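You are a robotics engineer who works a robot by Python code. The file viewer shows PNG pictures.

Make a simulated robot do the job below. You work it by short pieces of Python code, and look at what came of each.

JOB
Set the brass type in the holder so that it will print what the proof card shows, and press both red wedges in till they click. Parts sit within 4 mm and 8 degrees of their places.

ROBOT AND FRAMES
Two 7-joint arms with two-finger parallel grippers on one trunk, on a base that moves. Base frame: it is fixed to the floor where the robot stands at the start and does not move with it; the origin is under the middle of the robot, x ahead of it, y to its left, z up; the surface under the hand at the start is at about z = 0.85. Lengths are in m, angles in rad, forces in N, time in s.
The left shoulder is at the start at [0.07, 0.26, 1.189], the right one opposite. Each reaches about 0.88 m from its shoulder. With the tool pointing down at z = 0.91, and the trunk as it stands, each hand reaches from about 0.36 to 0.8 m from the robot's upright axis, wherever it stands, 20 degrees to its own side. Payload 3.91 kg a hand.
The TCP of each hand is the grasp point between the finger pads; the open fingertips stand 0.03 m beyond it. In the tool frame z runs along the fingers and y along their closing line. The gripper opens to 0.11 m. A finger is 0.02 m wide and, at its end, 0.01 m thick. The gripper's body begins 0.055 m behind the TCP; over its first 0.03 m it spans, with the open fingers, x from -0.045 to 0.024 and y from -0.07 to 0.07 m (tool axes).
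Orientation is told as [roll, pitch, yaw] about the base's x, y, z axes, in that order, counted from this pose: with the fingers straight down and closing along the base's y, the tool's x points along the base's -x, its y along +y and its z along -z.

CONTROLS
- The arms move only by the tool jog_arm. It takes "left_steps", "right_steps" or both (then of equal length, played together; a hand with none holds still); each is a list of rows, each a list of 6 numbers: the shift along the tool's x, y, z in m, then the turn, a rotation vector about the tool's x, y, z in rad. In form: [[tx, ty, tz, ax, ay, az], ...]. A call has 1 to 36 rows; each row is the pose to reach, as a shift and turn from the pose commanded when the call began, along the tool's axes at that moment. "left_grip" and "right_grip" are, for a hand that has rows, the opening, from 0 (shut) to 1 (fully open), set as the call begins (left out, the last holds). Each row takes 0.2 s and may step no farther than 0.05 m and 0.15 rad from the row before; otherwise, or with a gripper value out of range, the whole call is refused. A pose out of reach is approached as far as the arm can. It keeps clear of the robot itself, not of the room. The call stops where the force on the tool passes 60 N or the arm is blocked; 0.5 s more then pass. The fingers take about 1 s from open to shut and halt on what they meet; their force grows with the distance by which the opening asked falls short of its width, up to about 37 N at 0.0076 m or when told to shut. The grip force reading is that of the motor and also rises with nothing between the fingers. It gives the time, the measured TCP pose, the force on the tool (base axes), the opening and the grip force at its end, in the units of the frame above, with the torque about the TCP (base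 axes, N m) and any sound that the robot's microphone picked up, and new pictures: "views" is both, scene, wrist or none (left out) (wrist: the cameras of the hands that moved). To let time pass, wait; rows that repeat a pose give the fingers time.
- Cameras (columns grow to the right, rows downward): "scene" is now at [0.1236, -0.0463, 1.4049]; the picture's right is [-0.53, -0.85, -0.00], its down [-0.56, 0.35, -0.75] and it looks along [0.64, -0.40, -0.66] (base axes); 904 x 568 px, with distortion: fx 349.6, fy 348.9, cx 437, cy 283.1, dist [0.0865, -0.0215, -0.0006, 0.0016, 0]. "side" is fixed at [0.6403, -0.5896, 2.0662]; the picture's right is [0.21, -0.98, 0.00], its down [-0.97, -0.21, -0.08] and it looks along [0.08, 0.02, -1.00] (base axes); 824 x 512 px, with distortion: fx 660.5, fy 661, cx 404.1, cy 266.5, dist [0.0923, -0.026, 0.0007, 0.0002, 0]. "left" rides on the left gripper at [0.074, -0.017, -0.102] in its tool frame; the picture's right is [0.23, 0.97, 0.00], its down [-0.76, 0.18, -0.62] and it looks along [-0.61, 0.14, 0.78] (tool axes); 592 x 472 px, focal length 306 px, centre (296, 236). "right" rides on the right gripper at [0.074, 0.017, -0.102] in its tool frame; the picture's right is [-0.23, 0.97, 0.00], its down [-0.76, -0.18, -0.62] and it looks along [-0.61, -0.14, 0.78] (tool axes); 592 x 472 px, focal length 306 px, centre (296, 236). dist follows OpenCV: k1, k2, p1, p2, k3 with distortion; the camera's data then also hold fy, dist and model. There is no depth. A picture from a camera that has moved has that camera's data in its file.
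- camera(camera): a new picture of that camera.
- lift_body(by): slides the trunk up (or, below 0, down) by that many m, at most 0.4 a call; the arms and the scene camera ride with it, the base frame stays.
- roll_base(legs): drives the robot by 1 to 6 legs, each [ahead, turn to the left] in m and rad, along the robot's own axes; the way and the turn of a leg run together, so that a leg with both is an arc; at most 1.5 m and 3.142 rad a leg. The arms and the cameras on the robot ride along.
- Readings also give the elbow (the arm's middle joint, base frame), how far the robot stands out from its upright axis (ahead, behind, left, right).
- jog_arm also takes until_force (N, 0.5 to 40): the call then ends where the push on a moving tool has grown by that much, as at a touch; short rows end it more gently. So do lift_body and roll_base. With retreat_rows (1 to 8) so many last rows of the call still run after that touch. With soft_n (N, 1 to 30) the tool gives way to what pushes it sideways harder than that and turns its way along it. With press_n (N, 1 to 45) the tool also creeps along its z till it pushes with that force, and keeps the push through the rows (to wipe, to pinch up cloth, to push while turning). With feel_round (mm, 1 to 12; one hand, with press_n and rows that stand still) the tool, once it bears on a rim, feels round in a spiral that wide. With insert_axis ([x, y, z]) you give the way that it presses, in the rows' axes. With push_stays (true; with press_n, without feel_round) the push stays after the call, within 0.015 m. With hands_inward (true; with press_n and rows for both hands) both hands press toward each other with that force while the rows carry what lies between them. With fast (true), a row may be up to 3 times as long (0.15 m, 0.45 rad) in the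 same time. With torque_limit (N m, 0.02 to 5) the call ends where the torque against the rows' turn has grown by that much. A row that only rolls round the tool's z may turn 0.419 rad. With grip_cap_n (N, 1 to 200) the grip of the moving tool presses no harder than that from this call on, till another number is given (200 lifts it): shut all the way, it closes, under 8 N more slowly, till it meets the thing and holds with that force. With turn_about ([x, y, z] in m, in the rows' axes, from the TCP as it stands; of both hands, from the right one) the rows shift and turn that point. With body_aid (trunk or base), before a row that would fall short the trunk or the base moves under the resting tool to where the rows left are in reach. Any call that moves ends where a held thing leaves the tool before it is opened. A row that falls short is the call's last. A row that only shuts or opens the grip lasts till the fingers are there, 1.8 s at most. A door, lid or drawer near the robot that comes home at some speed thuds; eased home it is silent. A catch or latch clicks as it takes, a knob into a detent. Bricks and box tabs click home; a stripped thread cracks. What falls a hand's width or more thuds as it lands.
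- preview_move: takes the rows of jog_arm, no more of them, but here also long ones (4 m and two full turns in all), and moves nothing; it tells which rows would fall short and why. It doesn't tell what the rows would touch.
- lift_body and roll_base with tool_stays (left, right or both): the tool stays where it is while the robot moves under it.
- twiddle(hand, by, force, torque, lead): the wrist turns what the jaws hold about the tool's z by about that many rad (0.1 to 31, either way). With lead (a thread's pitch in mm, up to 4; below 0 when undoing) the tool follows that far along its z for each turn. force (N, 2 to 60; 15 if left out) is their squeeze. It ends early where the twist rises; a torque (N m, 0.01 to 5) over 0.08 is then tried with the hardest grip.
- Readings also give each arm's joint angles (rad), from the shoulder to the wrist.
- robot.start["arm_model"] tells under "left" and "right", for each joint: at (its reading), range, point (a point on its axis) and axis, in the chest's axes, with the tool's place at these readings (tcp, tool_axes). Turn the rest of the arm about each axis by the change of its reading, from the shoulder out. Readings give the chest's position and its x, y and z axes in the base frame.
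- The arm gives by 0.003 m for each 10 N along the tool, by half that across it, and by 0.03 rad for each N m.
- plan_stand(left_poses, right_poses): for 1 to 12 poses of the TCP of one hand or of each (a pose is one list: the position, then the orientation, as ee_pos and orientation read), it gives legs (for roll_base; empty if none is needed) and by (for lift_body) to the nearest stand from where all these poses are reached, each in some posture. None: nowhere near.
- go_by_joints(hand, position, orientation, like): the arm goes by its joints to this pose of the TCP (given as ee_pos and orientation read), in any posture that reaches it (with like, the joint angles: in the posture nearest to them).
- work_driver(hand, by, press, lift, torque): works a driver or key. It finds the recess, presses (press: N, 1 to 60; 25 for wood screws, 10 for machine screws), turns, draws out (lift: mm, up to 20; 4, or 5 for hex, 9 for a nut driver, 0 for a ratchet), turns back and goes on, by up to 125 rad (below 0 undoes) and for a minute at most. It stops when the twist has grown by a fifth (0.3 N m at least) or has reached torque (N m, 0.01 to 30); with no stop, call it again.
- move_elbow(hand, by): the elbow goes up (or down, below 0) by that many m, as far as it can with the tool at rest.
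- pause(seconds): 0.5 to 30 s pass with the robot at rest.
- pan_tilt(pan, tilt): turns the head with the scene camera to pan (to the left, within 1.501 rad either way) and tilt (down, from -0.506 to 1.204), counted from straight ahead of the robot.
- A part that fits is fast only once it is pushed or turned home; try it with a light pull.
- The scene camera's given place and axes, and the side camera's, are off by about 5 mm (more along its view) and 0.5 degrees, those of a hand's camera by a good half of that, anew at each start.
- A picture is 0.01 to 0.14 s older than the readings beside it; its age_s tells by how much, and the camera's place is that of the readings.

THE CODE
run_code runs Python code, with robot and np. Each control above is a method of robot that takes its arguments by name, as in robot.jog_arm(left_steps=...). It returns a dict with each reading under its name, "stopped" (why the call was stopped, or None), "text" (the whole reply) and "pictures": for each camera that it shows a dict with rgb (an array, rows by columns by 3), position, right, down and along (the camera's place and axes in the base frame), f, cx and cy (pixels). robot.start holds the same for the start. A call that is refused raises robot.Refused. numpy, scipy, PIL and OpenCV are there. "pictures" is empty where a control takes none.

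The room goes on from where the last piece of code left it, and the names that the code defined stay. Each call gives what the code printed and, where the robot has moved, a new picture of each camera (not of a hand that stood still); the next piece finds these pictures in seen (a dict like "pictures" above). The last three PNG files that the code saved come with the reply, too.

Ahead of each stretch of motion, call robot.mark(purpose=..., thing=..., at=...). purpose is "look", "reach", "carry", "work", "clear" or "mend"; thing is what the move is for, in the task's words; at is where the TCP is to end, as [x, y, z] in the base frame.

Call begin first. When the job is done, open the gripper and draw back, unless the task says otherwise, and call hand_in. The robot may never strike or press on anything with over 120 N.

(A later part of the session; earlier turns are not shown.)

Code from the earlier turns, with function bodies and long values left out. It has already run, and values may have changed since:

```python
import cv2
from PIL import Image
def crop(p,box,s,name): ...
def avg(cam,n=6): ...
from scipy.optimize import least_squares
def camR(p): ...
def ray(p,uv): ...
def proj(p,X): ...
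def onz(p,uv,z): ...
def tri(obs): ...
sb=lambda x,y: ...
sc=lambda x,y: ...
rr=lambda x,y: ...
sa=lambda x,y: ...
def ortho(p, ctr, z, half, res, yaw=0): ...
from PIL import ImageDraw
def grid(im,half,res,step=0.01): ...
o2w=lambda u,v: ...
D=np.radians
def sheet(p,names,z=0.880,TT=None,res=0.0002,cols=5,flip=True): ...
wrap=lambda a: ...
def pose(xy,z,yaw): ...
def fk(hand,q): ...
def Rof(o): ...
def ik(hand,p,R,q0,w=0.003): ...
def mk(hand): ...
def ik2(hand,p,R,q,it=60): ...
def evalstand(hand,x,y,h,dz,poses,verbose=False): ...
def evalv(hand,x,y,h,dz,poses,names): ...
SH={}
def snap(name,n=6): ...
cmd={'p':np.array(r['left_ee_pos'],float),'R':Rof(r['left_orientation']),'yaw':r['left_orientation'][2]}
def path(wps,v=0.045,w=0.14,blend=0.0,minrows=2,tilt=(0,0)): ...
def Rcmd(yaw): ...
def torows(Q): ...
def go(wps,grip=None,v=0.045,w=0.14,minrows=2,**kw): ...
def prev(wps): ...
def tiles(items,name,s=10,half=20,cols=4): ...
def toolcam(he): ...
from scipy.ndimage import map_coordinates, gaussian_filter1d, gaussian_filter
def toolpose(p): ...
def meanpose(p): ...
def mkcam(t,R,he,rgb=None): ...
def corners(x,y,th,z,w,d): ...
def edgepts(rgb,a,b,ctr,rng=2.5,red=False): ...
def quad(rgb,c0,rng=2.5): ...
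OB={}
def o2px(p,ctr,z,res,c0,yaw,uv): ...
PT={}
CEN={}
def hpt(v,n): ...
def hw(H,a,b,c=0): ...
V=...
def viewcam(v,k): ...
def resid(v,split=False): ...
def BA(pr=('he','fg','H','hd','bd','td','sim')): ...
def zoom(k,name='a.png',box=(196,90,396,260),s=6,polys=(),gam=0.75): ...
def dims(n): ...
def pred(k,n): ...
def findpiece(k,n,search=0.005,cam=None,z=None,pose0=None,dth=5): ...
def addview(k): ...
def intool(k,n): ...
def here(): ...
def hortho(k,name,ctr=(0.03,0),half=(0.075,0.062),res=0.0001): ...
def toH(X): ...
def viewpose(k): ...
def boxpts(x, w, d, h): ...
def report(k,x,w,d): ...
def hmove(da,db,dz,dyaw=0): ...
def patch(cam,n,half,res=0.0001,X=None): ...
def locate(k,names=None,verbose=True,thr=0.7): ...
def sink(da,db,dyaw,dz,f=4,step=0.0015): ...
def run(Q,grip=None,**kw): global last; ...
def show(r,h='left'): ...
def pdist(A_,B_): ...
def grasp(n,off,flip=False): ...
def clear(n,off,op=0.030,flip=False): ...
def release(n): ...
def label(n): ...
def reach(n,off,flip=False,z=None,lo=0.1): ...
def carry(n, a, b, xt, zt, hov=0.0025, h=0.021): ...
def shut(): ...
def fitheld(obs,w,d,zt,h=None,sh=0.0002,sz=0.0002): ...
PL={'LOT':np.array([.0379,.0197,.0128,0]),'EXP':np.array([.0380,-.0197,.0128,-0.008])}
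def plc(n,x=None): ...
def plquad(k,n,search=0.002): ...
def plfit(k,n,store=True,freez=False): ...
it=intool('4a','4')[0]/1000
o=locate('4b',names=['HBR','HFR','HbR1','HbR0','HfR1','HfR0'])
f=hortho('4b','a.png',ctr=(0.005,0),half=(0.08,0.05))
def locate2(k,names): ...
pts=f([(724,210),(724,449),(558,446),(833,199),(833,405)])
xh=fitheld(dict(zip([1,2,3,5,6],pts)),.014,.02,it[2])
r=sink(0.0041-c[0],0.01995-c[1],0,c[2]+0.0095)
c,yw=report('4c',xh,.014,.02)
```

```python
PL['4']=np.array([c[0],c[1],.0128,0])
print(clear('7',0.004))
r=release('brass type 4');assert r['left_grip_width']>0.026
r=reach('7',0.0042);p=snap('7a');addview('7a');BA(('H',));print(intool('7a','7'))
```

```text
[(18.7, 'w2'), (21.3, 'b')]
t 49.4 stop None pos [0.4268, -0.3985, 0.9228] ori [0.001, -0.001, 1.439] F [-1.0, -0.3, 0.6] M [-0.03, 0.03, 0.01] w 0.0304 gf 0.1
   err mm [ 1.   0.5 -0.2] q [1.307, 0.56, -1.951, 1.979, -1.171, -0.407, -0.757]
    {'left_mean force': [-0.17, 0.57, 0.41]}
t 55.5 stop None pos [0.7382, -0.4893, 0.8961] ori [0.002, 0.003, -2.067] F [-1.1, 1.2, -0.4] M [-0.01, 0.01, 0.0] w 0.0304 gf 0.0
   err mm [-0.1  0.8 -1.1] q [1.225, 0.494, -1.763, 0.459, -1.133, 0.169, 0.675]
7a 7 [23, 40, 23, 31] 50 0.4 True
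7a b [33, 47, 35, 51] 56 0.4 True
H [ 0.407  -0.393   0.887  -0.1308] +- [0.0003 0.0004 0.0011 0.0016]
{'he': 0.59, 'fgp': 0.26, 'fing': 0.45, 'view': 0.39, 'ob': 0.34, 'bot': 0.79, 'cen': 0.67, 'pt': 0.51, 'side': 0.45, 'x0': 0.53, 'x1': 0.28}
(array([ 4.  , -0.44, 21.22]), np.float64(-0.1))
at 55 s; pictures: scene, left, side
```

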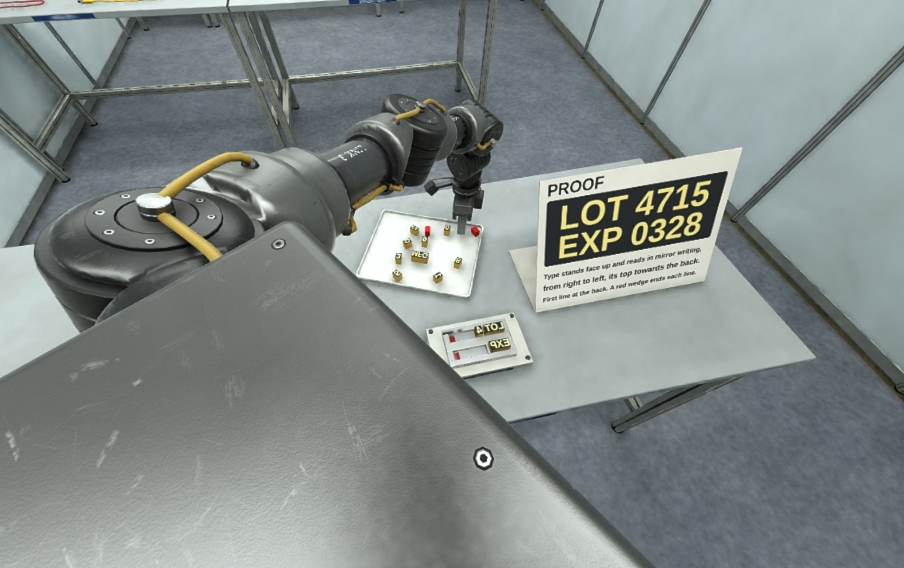

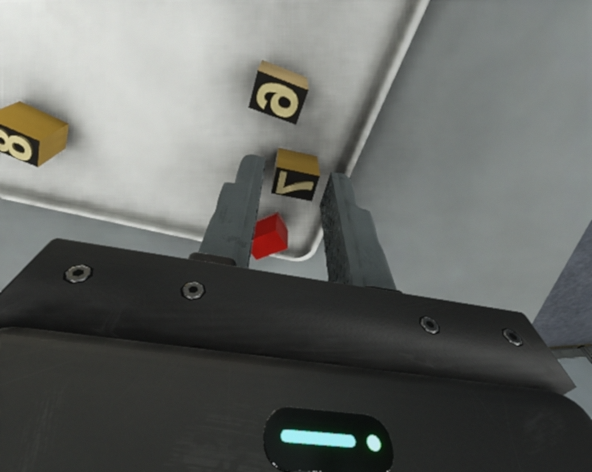

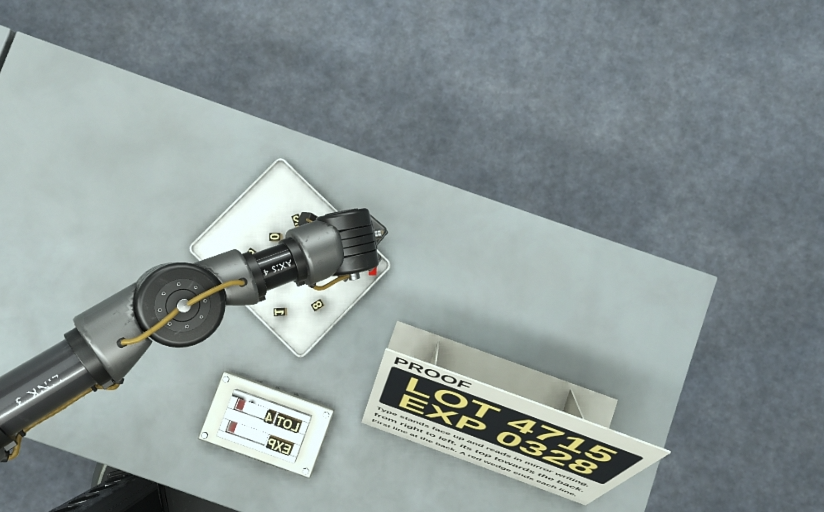

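```python
def heldauto(k,it):
    tc=toolcam(V['he']);x=np.array([it[0],-0.00025,it[2],0,0,0,V['td'][4]]);rgb=SH[k]['rgb'].astype(float)
    # near top edge (dark face to brass side) and far top edge, along the tool's x
    xs=np.arange(-0.0016,0.00161,0.00005);res=[]
    for side in (1,-1):
        prof=[]
        for y in np.arange(-0.007,0.0091,0.0005):
            q=proj(tc,np.c_[it[0]+side*0.0069+xs,np.full(len(xs),y),np.full(len(xs),it[2])]);prof.append(map_coordinates(rgb[...,0] if side==1 else rgb[...,2],[q[:,1]-.5,q[:,0]-.5],order=1))
        g=side*gaussian_filter1d(np.percentile(prof,25,axis=0),4,order=1);res.append(xs[8+np.argmax(g[8:-8])])
    print('held edge shifts mm',np.round(np.array(res)*1000,2));x[0]+=np.mean(res);return x
def hover(n,k,names):
    global xh,f
    snap(k);locate2(k,names);xh=heldauto(k,it);c,yw=report(k,xh,.014,.02)
    ctr=(c[0]+0.01,0);half=(0.06,0.045);f=hortho(k,'a.png',ctr=ctr,half=half)
    t,R=viewpose(k);cam=viewcam(V,k);B=toH(onz(cam,proj(cam,boxpts(xh,.014,.02,xh[6])@R.T+t),V['H'][2]))
    im=Image.open('a.png');d=ImageDraw.Draw(im)
    for a,b,_ in B:
        x,y=(a-ctr[0]+half[0])/1e-4,(half[1]-b)/1e-4;d.ellipse([x-2,y-2,x+2,y+2],fill=(0,255,0))
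    im.save('a.png');return c,yw
it=intool('7a','7')[0]/1000
shut();r=carry('7',PL['4'][0]-0.014-0.002,0.0195,it[0],it[2])
c,yw=hover('7','7b',['LOT','EXP']);plfit('7b','4',False)
```

```text
t 56.4 stop None pos [0.7396, -0.4894, 0.8975] ori [0.002, 0.003, -2.067] F [-0.3, 0.1, 1.1] M [0.0, 0.0, -0.02] w 0.019 gf 20.5
   err mm [1.3 0.7 0.3] q [1.227, 0.49, -1.766, 0.456, -1.134, 0.171, 0.674]
    {'left_mean force': [-0.07, -0.06, 0.13]}
t 62.5 stop None pos [0.4294, -0.3795, 0.9309] ori [0.0, -0.002, 1.44] F [-0.1, 0.2, -0.1] M [0.01, 0.01, 0.01] w 0.019 gf 20.8
   err mm [ 1.   0.5 -0.8] q [1.333, 0.592, -1.99, 2.061, -1.161, -0.426, -0.714]
EXP [121, 29, 103, 27] 45 1.5; 
 7b d [-0.31  0.71 -1.53 -0.02  0.08 -0.19] rms px 0.34
held edge shifts mm [-0.3 -0.3]
bottom centre [-13.5   18.85  -0.21] top centre [-13.48  18.84  20.61] yaw deg -0.0 tcp [-17.17  18.59  41.83] cmd [-15.66  19.5   44.72]
7b 4 [ 4.56 18.83 12.78  6.54] [5, 42, 27, 0] 20 rms 0.38
at 63 s; pictures: scene, left, side, a.png
```

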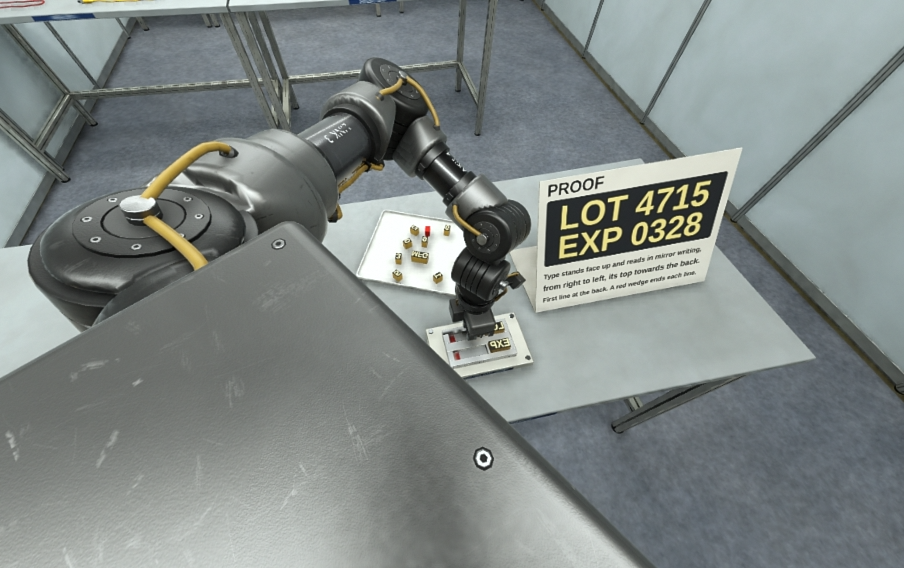

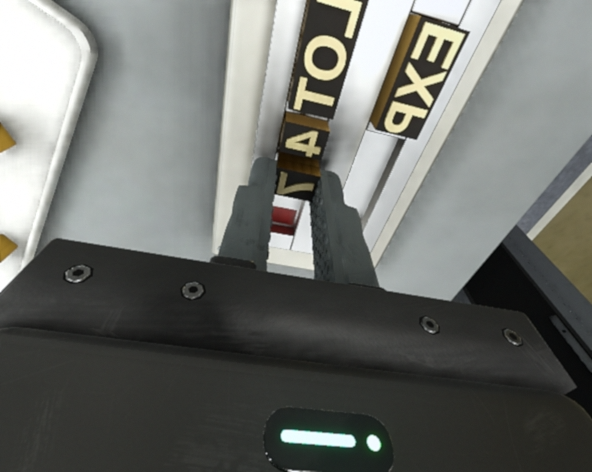

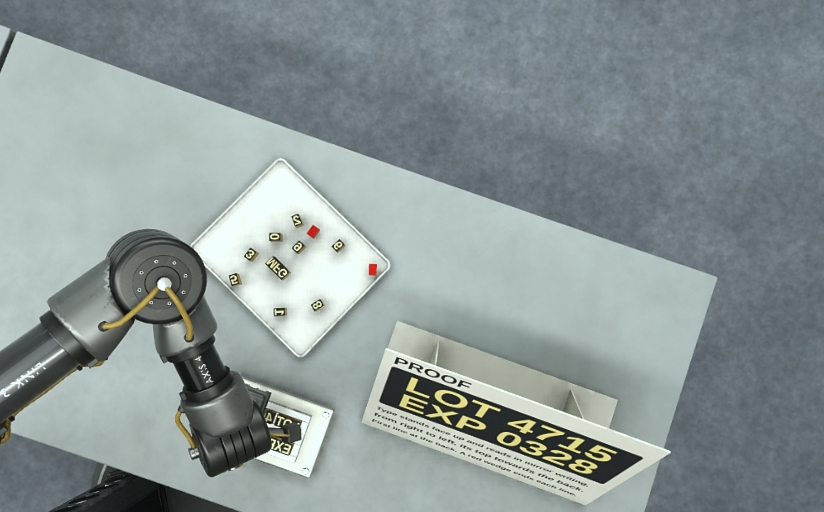

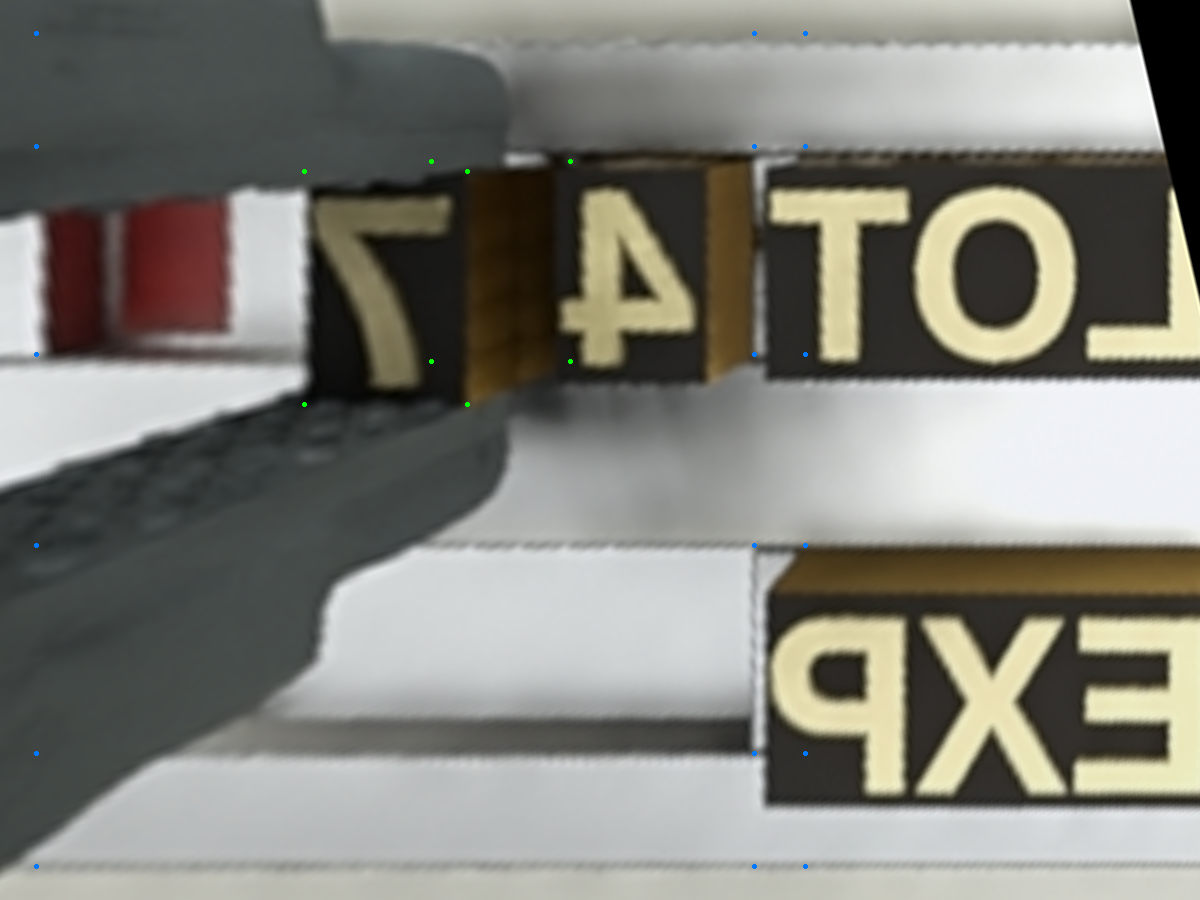

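```python
TEX={}
def tex(n):
    ks=[k for k,m in OB if m==n];k=max(ks,key=lambda k:cv2.contourArea(OB[k,n].astype(np.float32)));w,d=dims(n)
    dst=np.array([[250+a*w/2e-4,150-b*d/2e-4] for a,b in [(-1,1),(1,1),(1,-1),(-1,-1)]])
    M=cv2.getPerspectiveTransform((dst-.5).astype(np.float32),(OB[k,n]-.5).astype(np.float32))
    TEX[n]=cv2.warpPerspective(SH[k]['rgb'],M,(500,300),flags=cv2.INTER_CUBIC|cv2.WARP_INVERSE_MAP)[...,1].astype(np.float32);return TEX[n]
def track(k,n,x=None,cam=None):
    x=PL[n] if x is None else x;cam=cam or viewcam(V,k);t=TEX[n] if n in TEX else tex(n);out=[]
    for da in ((-140,0,140) if len(n)==3 else (0,)):
        X=hw(V['H'],x[0]+da*1e-4,x[1]+da*1e-4*x[3],x[2])
        if proj(cam,corners(*X[:2],V['H'][3],X[2],.012,.018))[:,1].min()<3:continue
        im=ortho(cam,X[:2],X[2],(0.009,0.0118),1e-4,V['H'][3]+x[3])[...,1].astype(np.float32)
        s=cv2.matchTemplate(im,t[62:238,190+da:310+da],cv2.TM_CCOEFF_NORMED);j,i=np.unravel_index(s.argmax(),s.shape)
        if s.max()>0.8:out.append((X,proj(cam,hw(V['H'],x[0]+(da+i-30)*1e-4,x[1]+da*1e-4*x[3]+(30-j)*1e-4,x[2]))[0],(i-30)*1e-4,(30-j)*1e-4,s.max(),da*1e-4))
    return out
def plfit(k,n,store=True):
    o=track(k,n)
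    if not o: print(k,n,'not found');return
    x=PL[n].copy();x[0]+=np.mean([a[2] for a in o]);x[1]+=np.mean([a[3] for a in o])
    if len(o)==3:x[3]+=(o[2][3]-o[0][3])/0.028
    print(k,n,(x*1000).round(2),[round(float(a[4]),2) for a in o])
    if store:PL[n]=x
    return x
def locate2(k,names,lines=()):
    V.pop('v'+k,None);o=[a for n in names for a in track(k,n)];X=np.array([a[0] for a in o]);Q=np.array([a[1] for a in o])
    def f(d):
        cam=viewcam({'he':V['he'],'v'+k:d},k)
        return np.r_[((proj(cam,X)-Q)/.2).ravel(),[(toH(onz(cam,q,V['H'][2]))[0][ax]-b)/.00012 for q,ax,b in lines],d/np.r_[[.0007]*3,[.001]*3]]
    s=least_squares(f,np.zeros(6),x_scale=1e-3,loss='soft_l1');V['v'+k]=s.x
    print(k,'n',len(o),'d',(s.x*1000).round(2),'rms px',(.2*np.sqrt(np.mean(s.fun[:-6]**2))).round(2))
plfit('4b','LOT');plfit('4b','EXP');plfit('e2','LOT',False);plfit('e3','LOT',False)
locate2('7b',['LOT','EXP']);c,yw=report('7b',xh,.014,.02);plfit('7b','4')
def overlay(k,c,w=.014,name='a.png'):
    ctr=(c[0]+0.01,0);half=(0.065,0.047);f=hortho(k,name,ctr=ctr,half=half)
    t,R=viewpose(k);cam=viewcam(V,k);B=toH(onz(cam,proj(cam,boxpts(xh,w,.02,xh[6])@R.T+t),V['H'][2]))
    im=Image.open(name);d=ImageDraw.Draw(im)
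    for a,b,_ in B:
        x,y=(a-ctr[0]+half[0])/1e-4,(half[1]-b)/1e-4;d.ellipse([x-2,y-2,x+2,y+2],fill=(0,255,0))
    im.save(name);return f
def hover(k,names):
    global xh,f
    snap(k);locate2(k,names);xh=heldauto(k,it);c,yw=report(k,xh,.014,.02);f=overlay(k,c);return c,yw
f=overlay('7b',c)
```

```text
4b LOT not found
4b EXP not found
e2 LOT [37.79 20.05 12.8   0.75] [0.99, 0.99, 0.99]
e3 LOT [37.79 20.05 12.8   0.75] [0.99, 0.99, 0.99]
7b n 5 d [ 0.39  0.53 -0.18  0.06 -0.15 -0.08] rms px 0.42
bottom centre [-13.41  19.57   1.14] top centre [-13.4   19.56  21.95] yaw deg 0.0 tcp [-17.08  19.31  43.18] cmd [-15.66  19.5   44.72]
7b 4 [ 3.94 18.73 12.8   0.  ] [0.98]
at 63 s; pictures: a.png
```

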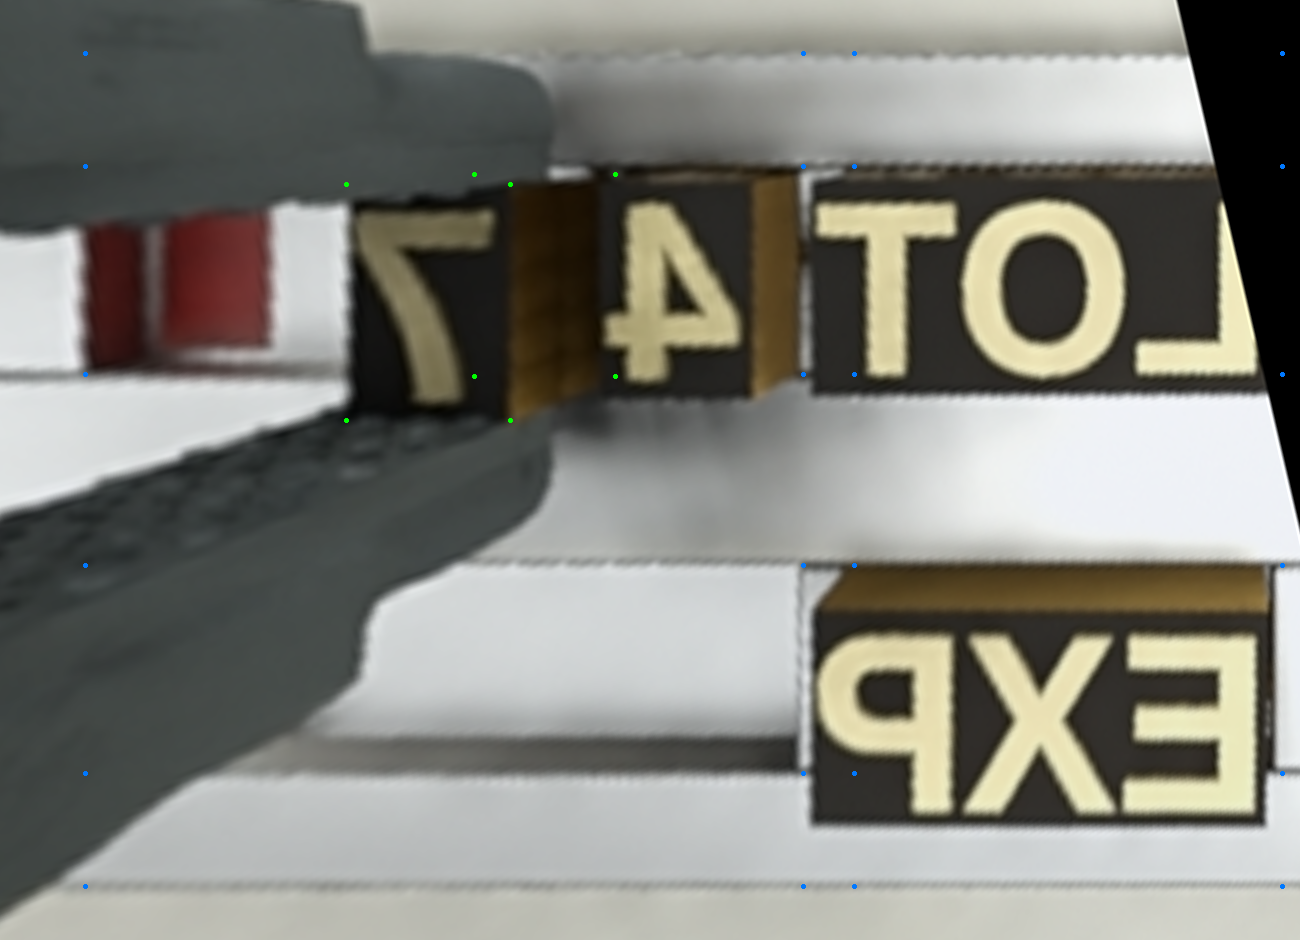

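```python
def BA(pr=('H',)):
    act={'v'+k[0] for k in [*OB,*PT,*CEN]}
    for k in act:V.setdefault(k,np.zeros(6))
    ks=[k for k in V if k[0]!='v' or k in act];ix=np.cumsum([0]+[len(V[k]) for k in ks]);un=lambda x:{k:x[ix[i]:ix[i+1]] for i,k in enumerate(ks)}
    s=least_squares(lambda x:resid(un(x)),np.concatenate([V[k] for k in ks]),x_scale='jac',loss='soft_l1',f_scale=2,max_nfev=25)
    V.update(un(s.x))
    for k in pr:print(k,V[k])
    print({k:round(float(np.sqrt(np.mean(x**2))),2) for k,x in resid(V,True).items()})
locate('4b',names=['HBR','HFR','HbR1','HbR0','HfR1','HfR0']);f=hortho('4b','b.png',ctr=(0.005,0),half=(0.08,0.05))
for n,q in zip(['HFR','HbR1','HbR0','HfR1','HfR0','HfM1','HbL0'],f([(1461,916),(1347,198),(1347,405),(1346,596),(1346,803),(868,595),(156,404)])):PT['4b',n]=q
BA(('H','hd','he'))
plfit('4b','LOT');plfit('4b','EXP');plfit('e2','LOT',False)
locate2('7b',['LOT','EXP']);c,yw=report('7b',xh,.014,.02);plfit('7b','4');f=overlay('7b',c)
im=np.hstack([tex(n) for n in ['4','LOT','7']]);im[[51,248],::4]=255;Image.fromarray(im.astype(np.uint8)).save('c.png')
```

```text
HFR [0.82, -8.0, -1.0]; HbR1 [0.84, -2.0, 5.0]; HbR0 [0.77, -5.0, 2.0]; HfR1 [0.62, 30.0, -1.0]; HfR0 [0.75, -1.0, 0.0]; 
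 4b n 4 d [-0.42 -0.25 -0.46  0.01 -0.01  0.24] rms px 0.63
H [ 0.4071 -0.3929  0.8869 -0.1309]
hd [0.0713 0.0417 0.04   0.0208 0.0598 0.0119 0.017 ]
he [ 0.0726 -0.0163 -0.1032 -0.5755 -0.4534  1.2878]
{'he': 0.61, 'fgp': 0.27, 'fing': 0.45, 'view': 0.39, 'ob': 0.34, 'bot': 0.78, 'cen': 0.67, 'pt': 0.49, 'side': 0.45, 'x0': 0.5, 'x1': 0.21}
4b LOT [38.16 19.75 12.8   0.75] [0.98, 0.99, 0.99]
4b EXP [ 38.09 -20.29  12.79  -4.82] [0.98, 0.98, 0.97]
e2 LOT [37.76 20.08 12.8   0.75] [0.99, 0.99, 0.99]
7b n 5 d [ 0.5   0.05  0.8  -0.09  0.02 -0.34] rms px 0.21
bottom centre [-12.87  19.69   2.19] top centre [-12.86  19.69  23.01] yaw deg -0.0 tcp [-16.55  19.43  44.23] cmd [-15.59  19.46  44.79]
7b 4 [ 4.04 18.73 12.8   0.  ] [0.98]
at 63 s; pictures: b.png, a.png, c.png
```

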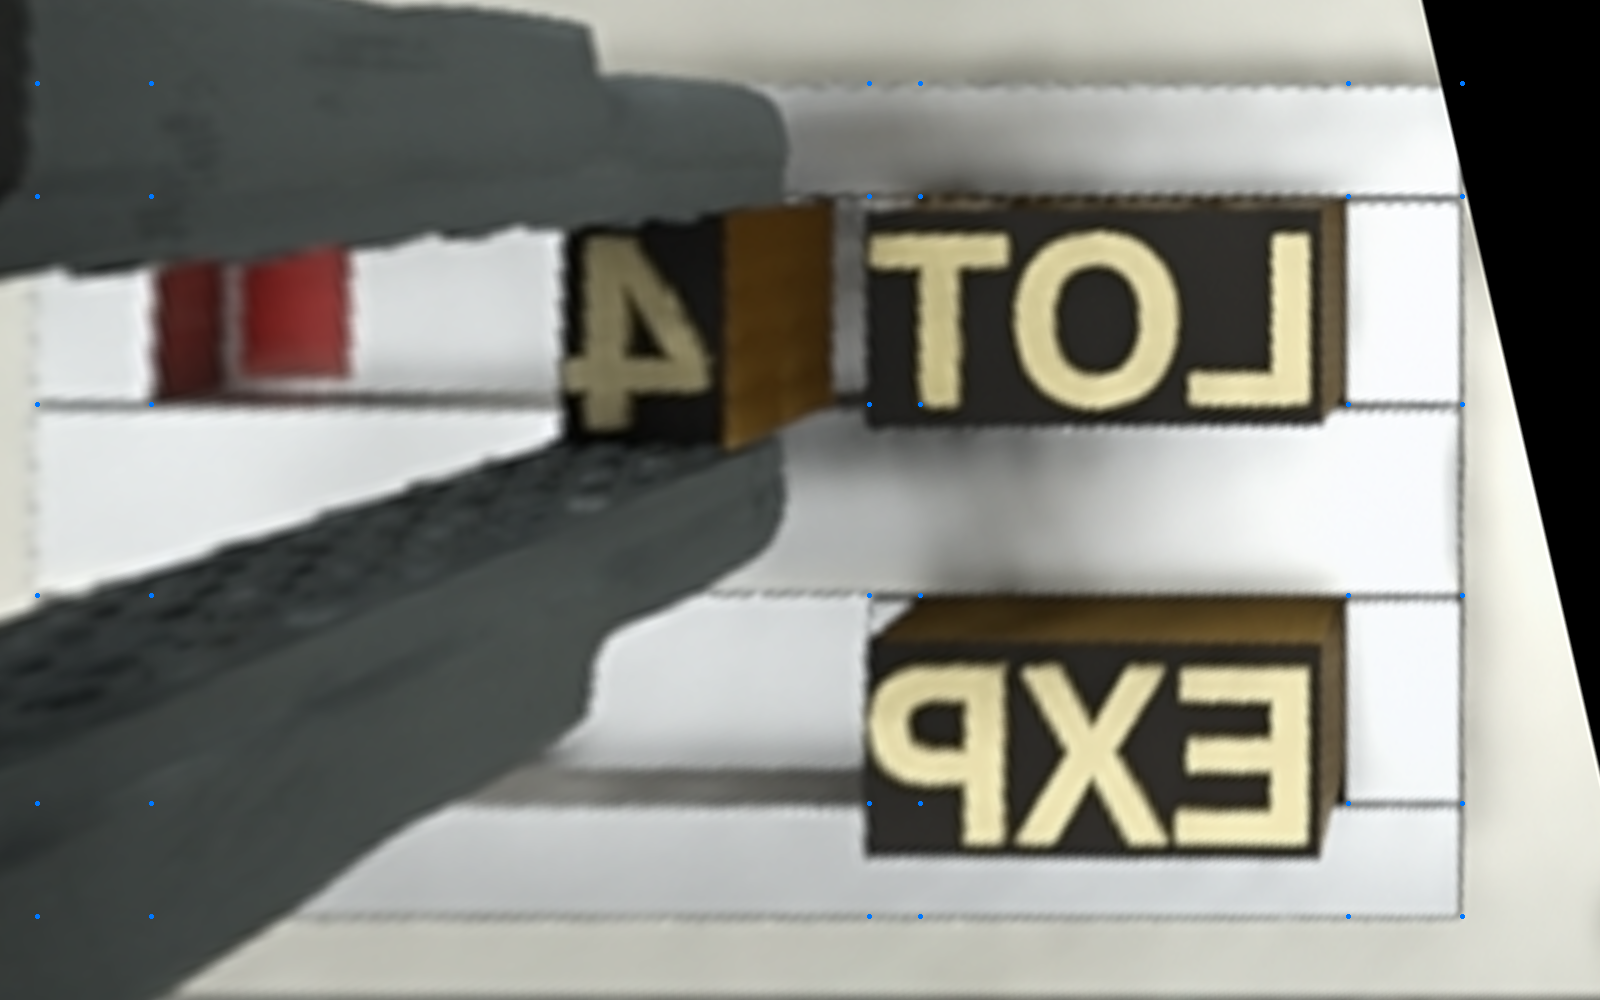

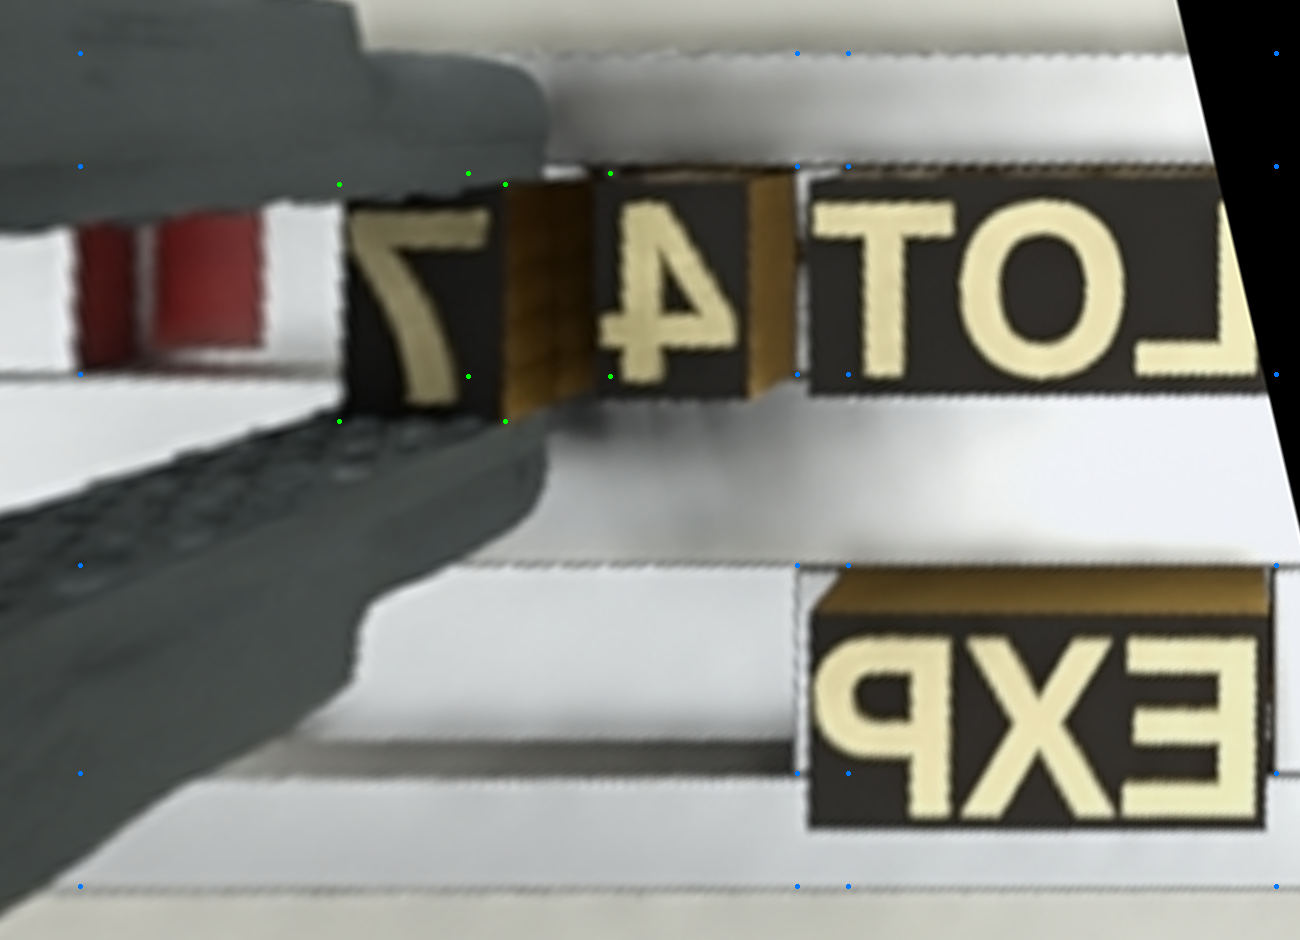

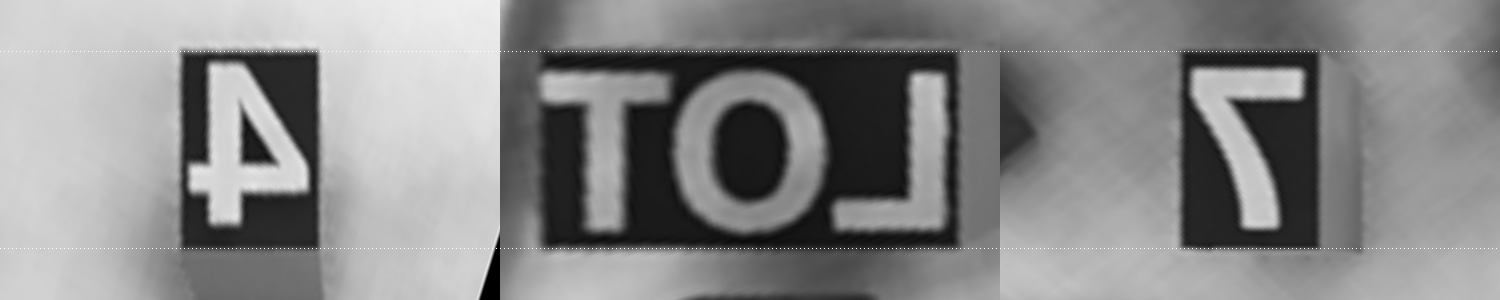

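```python
GH=0.0013;TEX={}
def tex(n):
    ks=[k for k,m in OB if m==n];k=max(ks,key=lambda k:cv2.contourArea(OB[k,n].astype(np.float32)));t=V['T'+n]
    TEX[n]=ortho(viewcam(V,k),t[:2],V['td'][0]+GH,(0.025,0.015),1e-4,t[2]+np.pi*FLIP.get(n,0))[...,1].astype(np.float32);return TEX[n]
FLIP={}
_track=track
def track(k,n,x=None,cam=None): return _track(k,n,(PL[n] if x is None else x)+[0,0,GH,0],cam)
plfit('4b','LOT');plfit('4b','EXP');plfit('e2','LOT',False)
locate2('7b',['LOT','EXP']);c,yw=report('7b',xh,.014,.02);plfit('7b','4')
def setdown(n,k,a,b,names):
    global c,yw
    assert abs(c[1]-b)<.002 and abs(c[0]-a)<.004 and abs(yw)<0.03
    r=sink(a-c[0],b-c[1],-yw if abs(yw)>0.008 else 0,c[2]+0.0100)
    snap(k);locate2(k,names);c,yw=report(k,xh,.014,.02);PL[n]=np.array([c[0],c[1],.0128,0]);return c[2]<-0.0066
ok=setdown('7','7c',PL['4'][0]-0.015,0.02,['LOT','EXP']);print(ok)
```

```text
4b LOT [37.82 19.75 12.8   0.75] [0.97, 0.99, 0.99]
4b EXP [ 37.73 -19.89  12.79  -4.82] [0.97, 0.98, 0.98]
e2 LOT [37.82 19.71 12.8   4.32] [0.99, 0.99, 0.99]
7b n 5 d [ 0.46 -0.04  0.61 -0.09  0.1  -0.64] rms px 0.16
bottom centre [-12.78  19.66   2.  ] top centre [-12.77  19.66  22.82] yaw deg -0.02 tcp [-16.46  19.41  44.04] cmd [-15.59  19.46  44.79]
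7b 4 [ 4.64 19.53 12.8   0.  ] [0.98]
t 65.1 stop stopped in row 10 (left hand): the force on the tool changed by as much as was asked; the commanded pose now l pos [0.4291, -0.3815, 0.9199] ori [0.0, -0.002, 1.44] F [-0.2, 0.7, 0.8] M [-0.04, 0.03, 0.01] w 0.019 gf 20.1
   err mm [0.7 0.9 0. ] q [1.314, 0.586, -1.99, 2.028, -1.145, -0.435, -0.742]
7c n 5 d [-0.67 -0.12  0.79 -0.08  0.11 -0.52] rms px 0.13
bottom centre [-10.36  20.24  -7.66] top centre [-10.34  20.26  13.16] yaw deg -0.03 tcp [-14.01  20.03  34.39] cmd [-13.17  19.79  33.01]
True
at 65 s; pictures: scene, left, side
```

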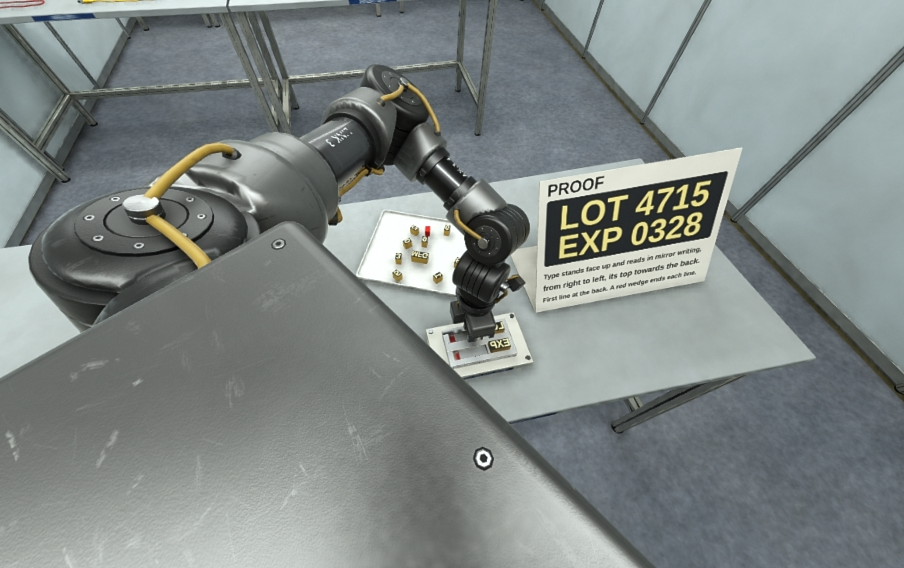

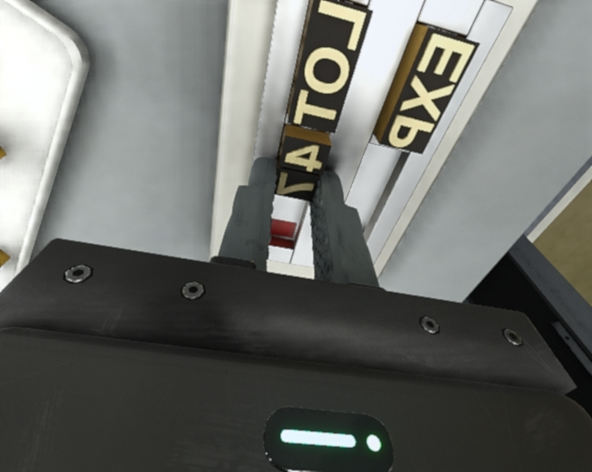

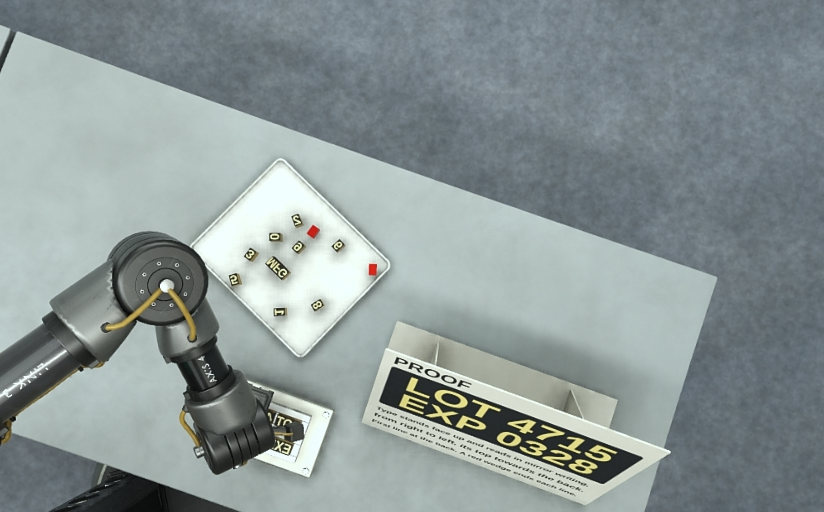

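```python
plfit('7c','4');print(V['T1'])
r=release('brass type 7');assert r['left_grip_width']>0.026
r=reach('1',0.0042,lo=-0.1);p=snap('1a');addview('1a');BA();print(intool('1a','1'))
```

```text
7c 4 [ 4.64 19.53 12.8   0.  ] [0.98]
[ 0.6052 -0.3716 -1.3459]
t 65.6 stop None pos [0.4291, -0.3818, 0.9198] ori [0.0, -0.002, 1.44] F [0.5, -0.5, -0.1] M [-0.01, 0.01, 0.01] w 0.0301 gf 0.1
   err mm [ 0.7  0.6 -0.1] q [1.314, 0.586, -1.99, 2.028, -1.145, -0.435, -0.742]
    {'left_mean force': [0.13, 0.33, 0.37]}
t 69.3 stop None pos [0.61, -0.3718, 0.8976] ori [0.003, -0.006, 0.225] F [-0.1, 0.2, 0.1] M [-0.05, 0.04, 0.0] w 0.0301 gf 0.0
   err mm [ 0.7 -1.1  0.4] q [1.375, 0.88, -2.1, 1.684, -0.908, -0.195, -2.576]
1a 1 [23, 40, 23, 32] 50 0.7 True
1a 8 [13, 37, 29, 22] 39 0.4 True
H [ 0.4071 -0.393   0.887  -0.1309]
{'he': 0.6, 'fgp': 0.27, 'fing': 0.47, 'view': 0.43, 'ob': 0.33, 'bot': 0.78, 'cen': 0.72, 'pt': 0.49, 'side': 0.47, 'x0': 0.49, 'x1': 0.23}
(array([ 5.14, -0.41, 22.73]), np.float64(2.21))
at 69 s; pictures: scene, left, side
```

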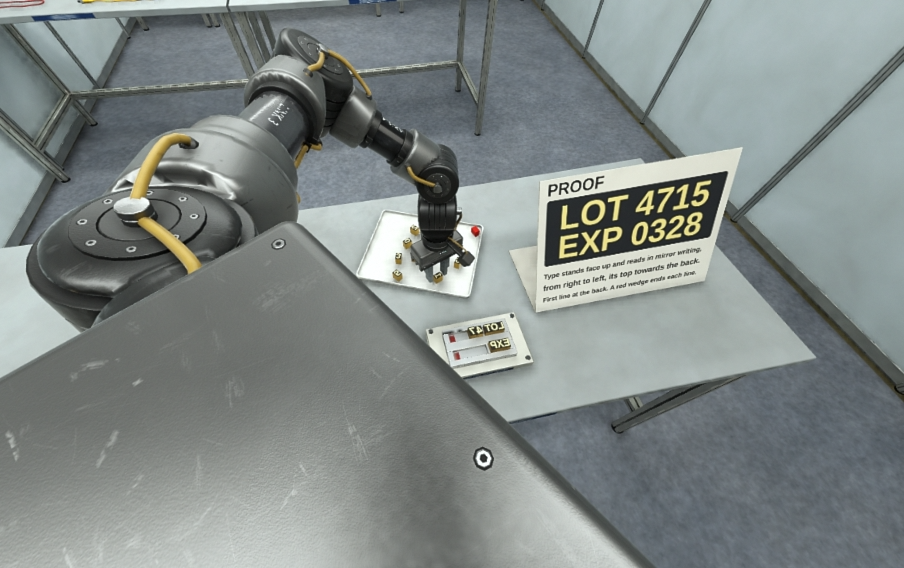

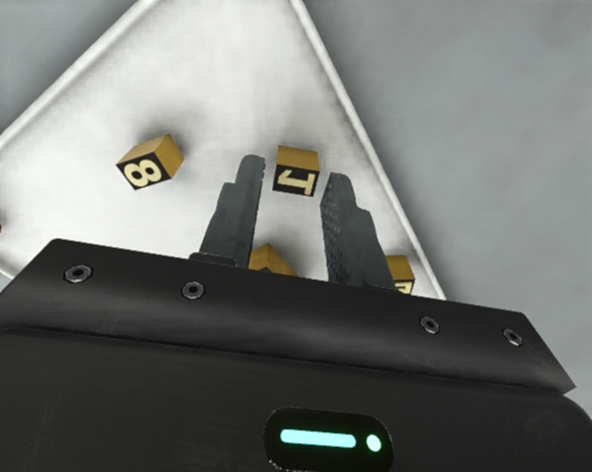

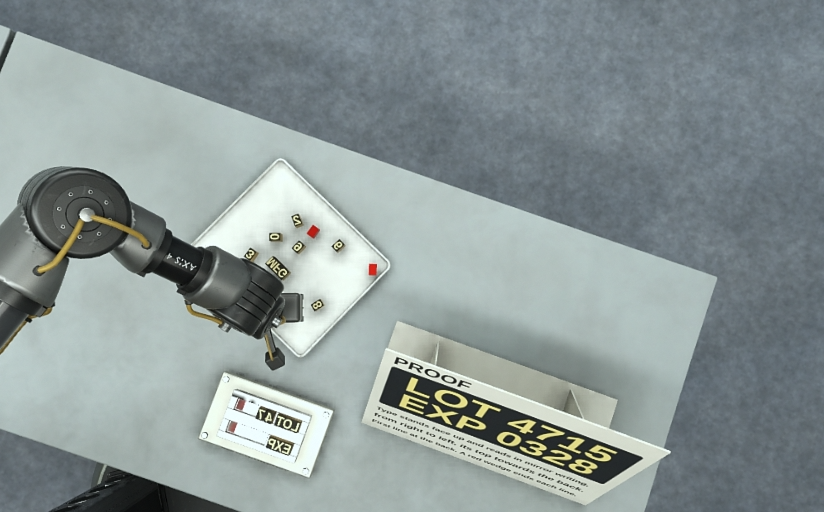

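```python
def shut2(k,n,off,flip=False):
    global it
    v,a=intool(k,n);it=v/1000;a=wrap(D(a)+np.pi*flip);dx=it[0]-off
    if abs(dx)<0.0007 and abs(a)<0.02 and abs(it[1])<0.001: r=shut()
    else:
        tgt=[*(cmd['p']+cmd['R']@[dx,it[1]+0.00025,0]),cmd['yaw']+a];it[0]=off
        r=run([tgt]*3,grip=0.0,grip_cap_n=22);assert 0.017<r['left_grip_width']<0.0215
    return r
shut2('1a','1',0.0042);r=carry('1',PL['7'][0]-0.014-0.0015,0.0196,it[0],it[2],hov=0.003)
c,yw=hover('1b',['LOT','EXP','4']);plfit('1b','7')
im=np.hstack([ortho(viewcam(V,k),V['T'+n][:2],V['td'][0]+GH,(0.012,0.014),5e-5,V['T'+n][2]) for k,n in [('1a','8'),('4a','0')]]);Image.fromarray(im).save('b.png')
```

```text
t 70.0 stop None pos [0.6094, -0.3702, 0.8971] ori [0.004, -0.002, 0.262] F [-1.7, 0.6, 0.1] M [-0.02, 0.01, 0.01] w 0.0195 gf 19.5
   err mm [ 1.   0.8 -0.1] q [1.372, 0.881, -2.093, 1.688, -0.911, -0.201, -2.538]
    {'left_mean force': [-0.01, 0.0, 0.46]}
t 73.7 stop None pos [0.4322, -0.3645, 0.9342] ori [-0.002, -0.001, 1.434] F [0.3, -0.1, -1.5] M [-0.01, 0.0, 0.02] w 0.0192 gf 21.9
   err mm [1.8 1.2 0.5] q [1.325, 0.623, -1.979, 2.11, -1.185, -0.45, -0.698]
1b n 4 d [-0.59 -0.34  0.42 -0.02  0.1  -0.22] rms px 0.09
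held edge shifts mm [-0.45 -0.55]
bottom centre [-26.99  20.78   4.69] top centre [-26.99  20.75  25.49] yaw deg -0.3 tcp [-30.69  20.47  48.22] cmd [-30.06  19.6   46.73]
1b 7 [-10.46  20.04  12.8    0.  ] [0.99]
at 74 s; pictures: scene, left, side, a.png, b.png
```

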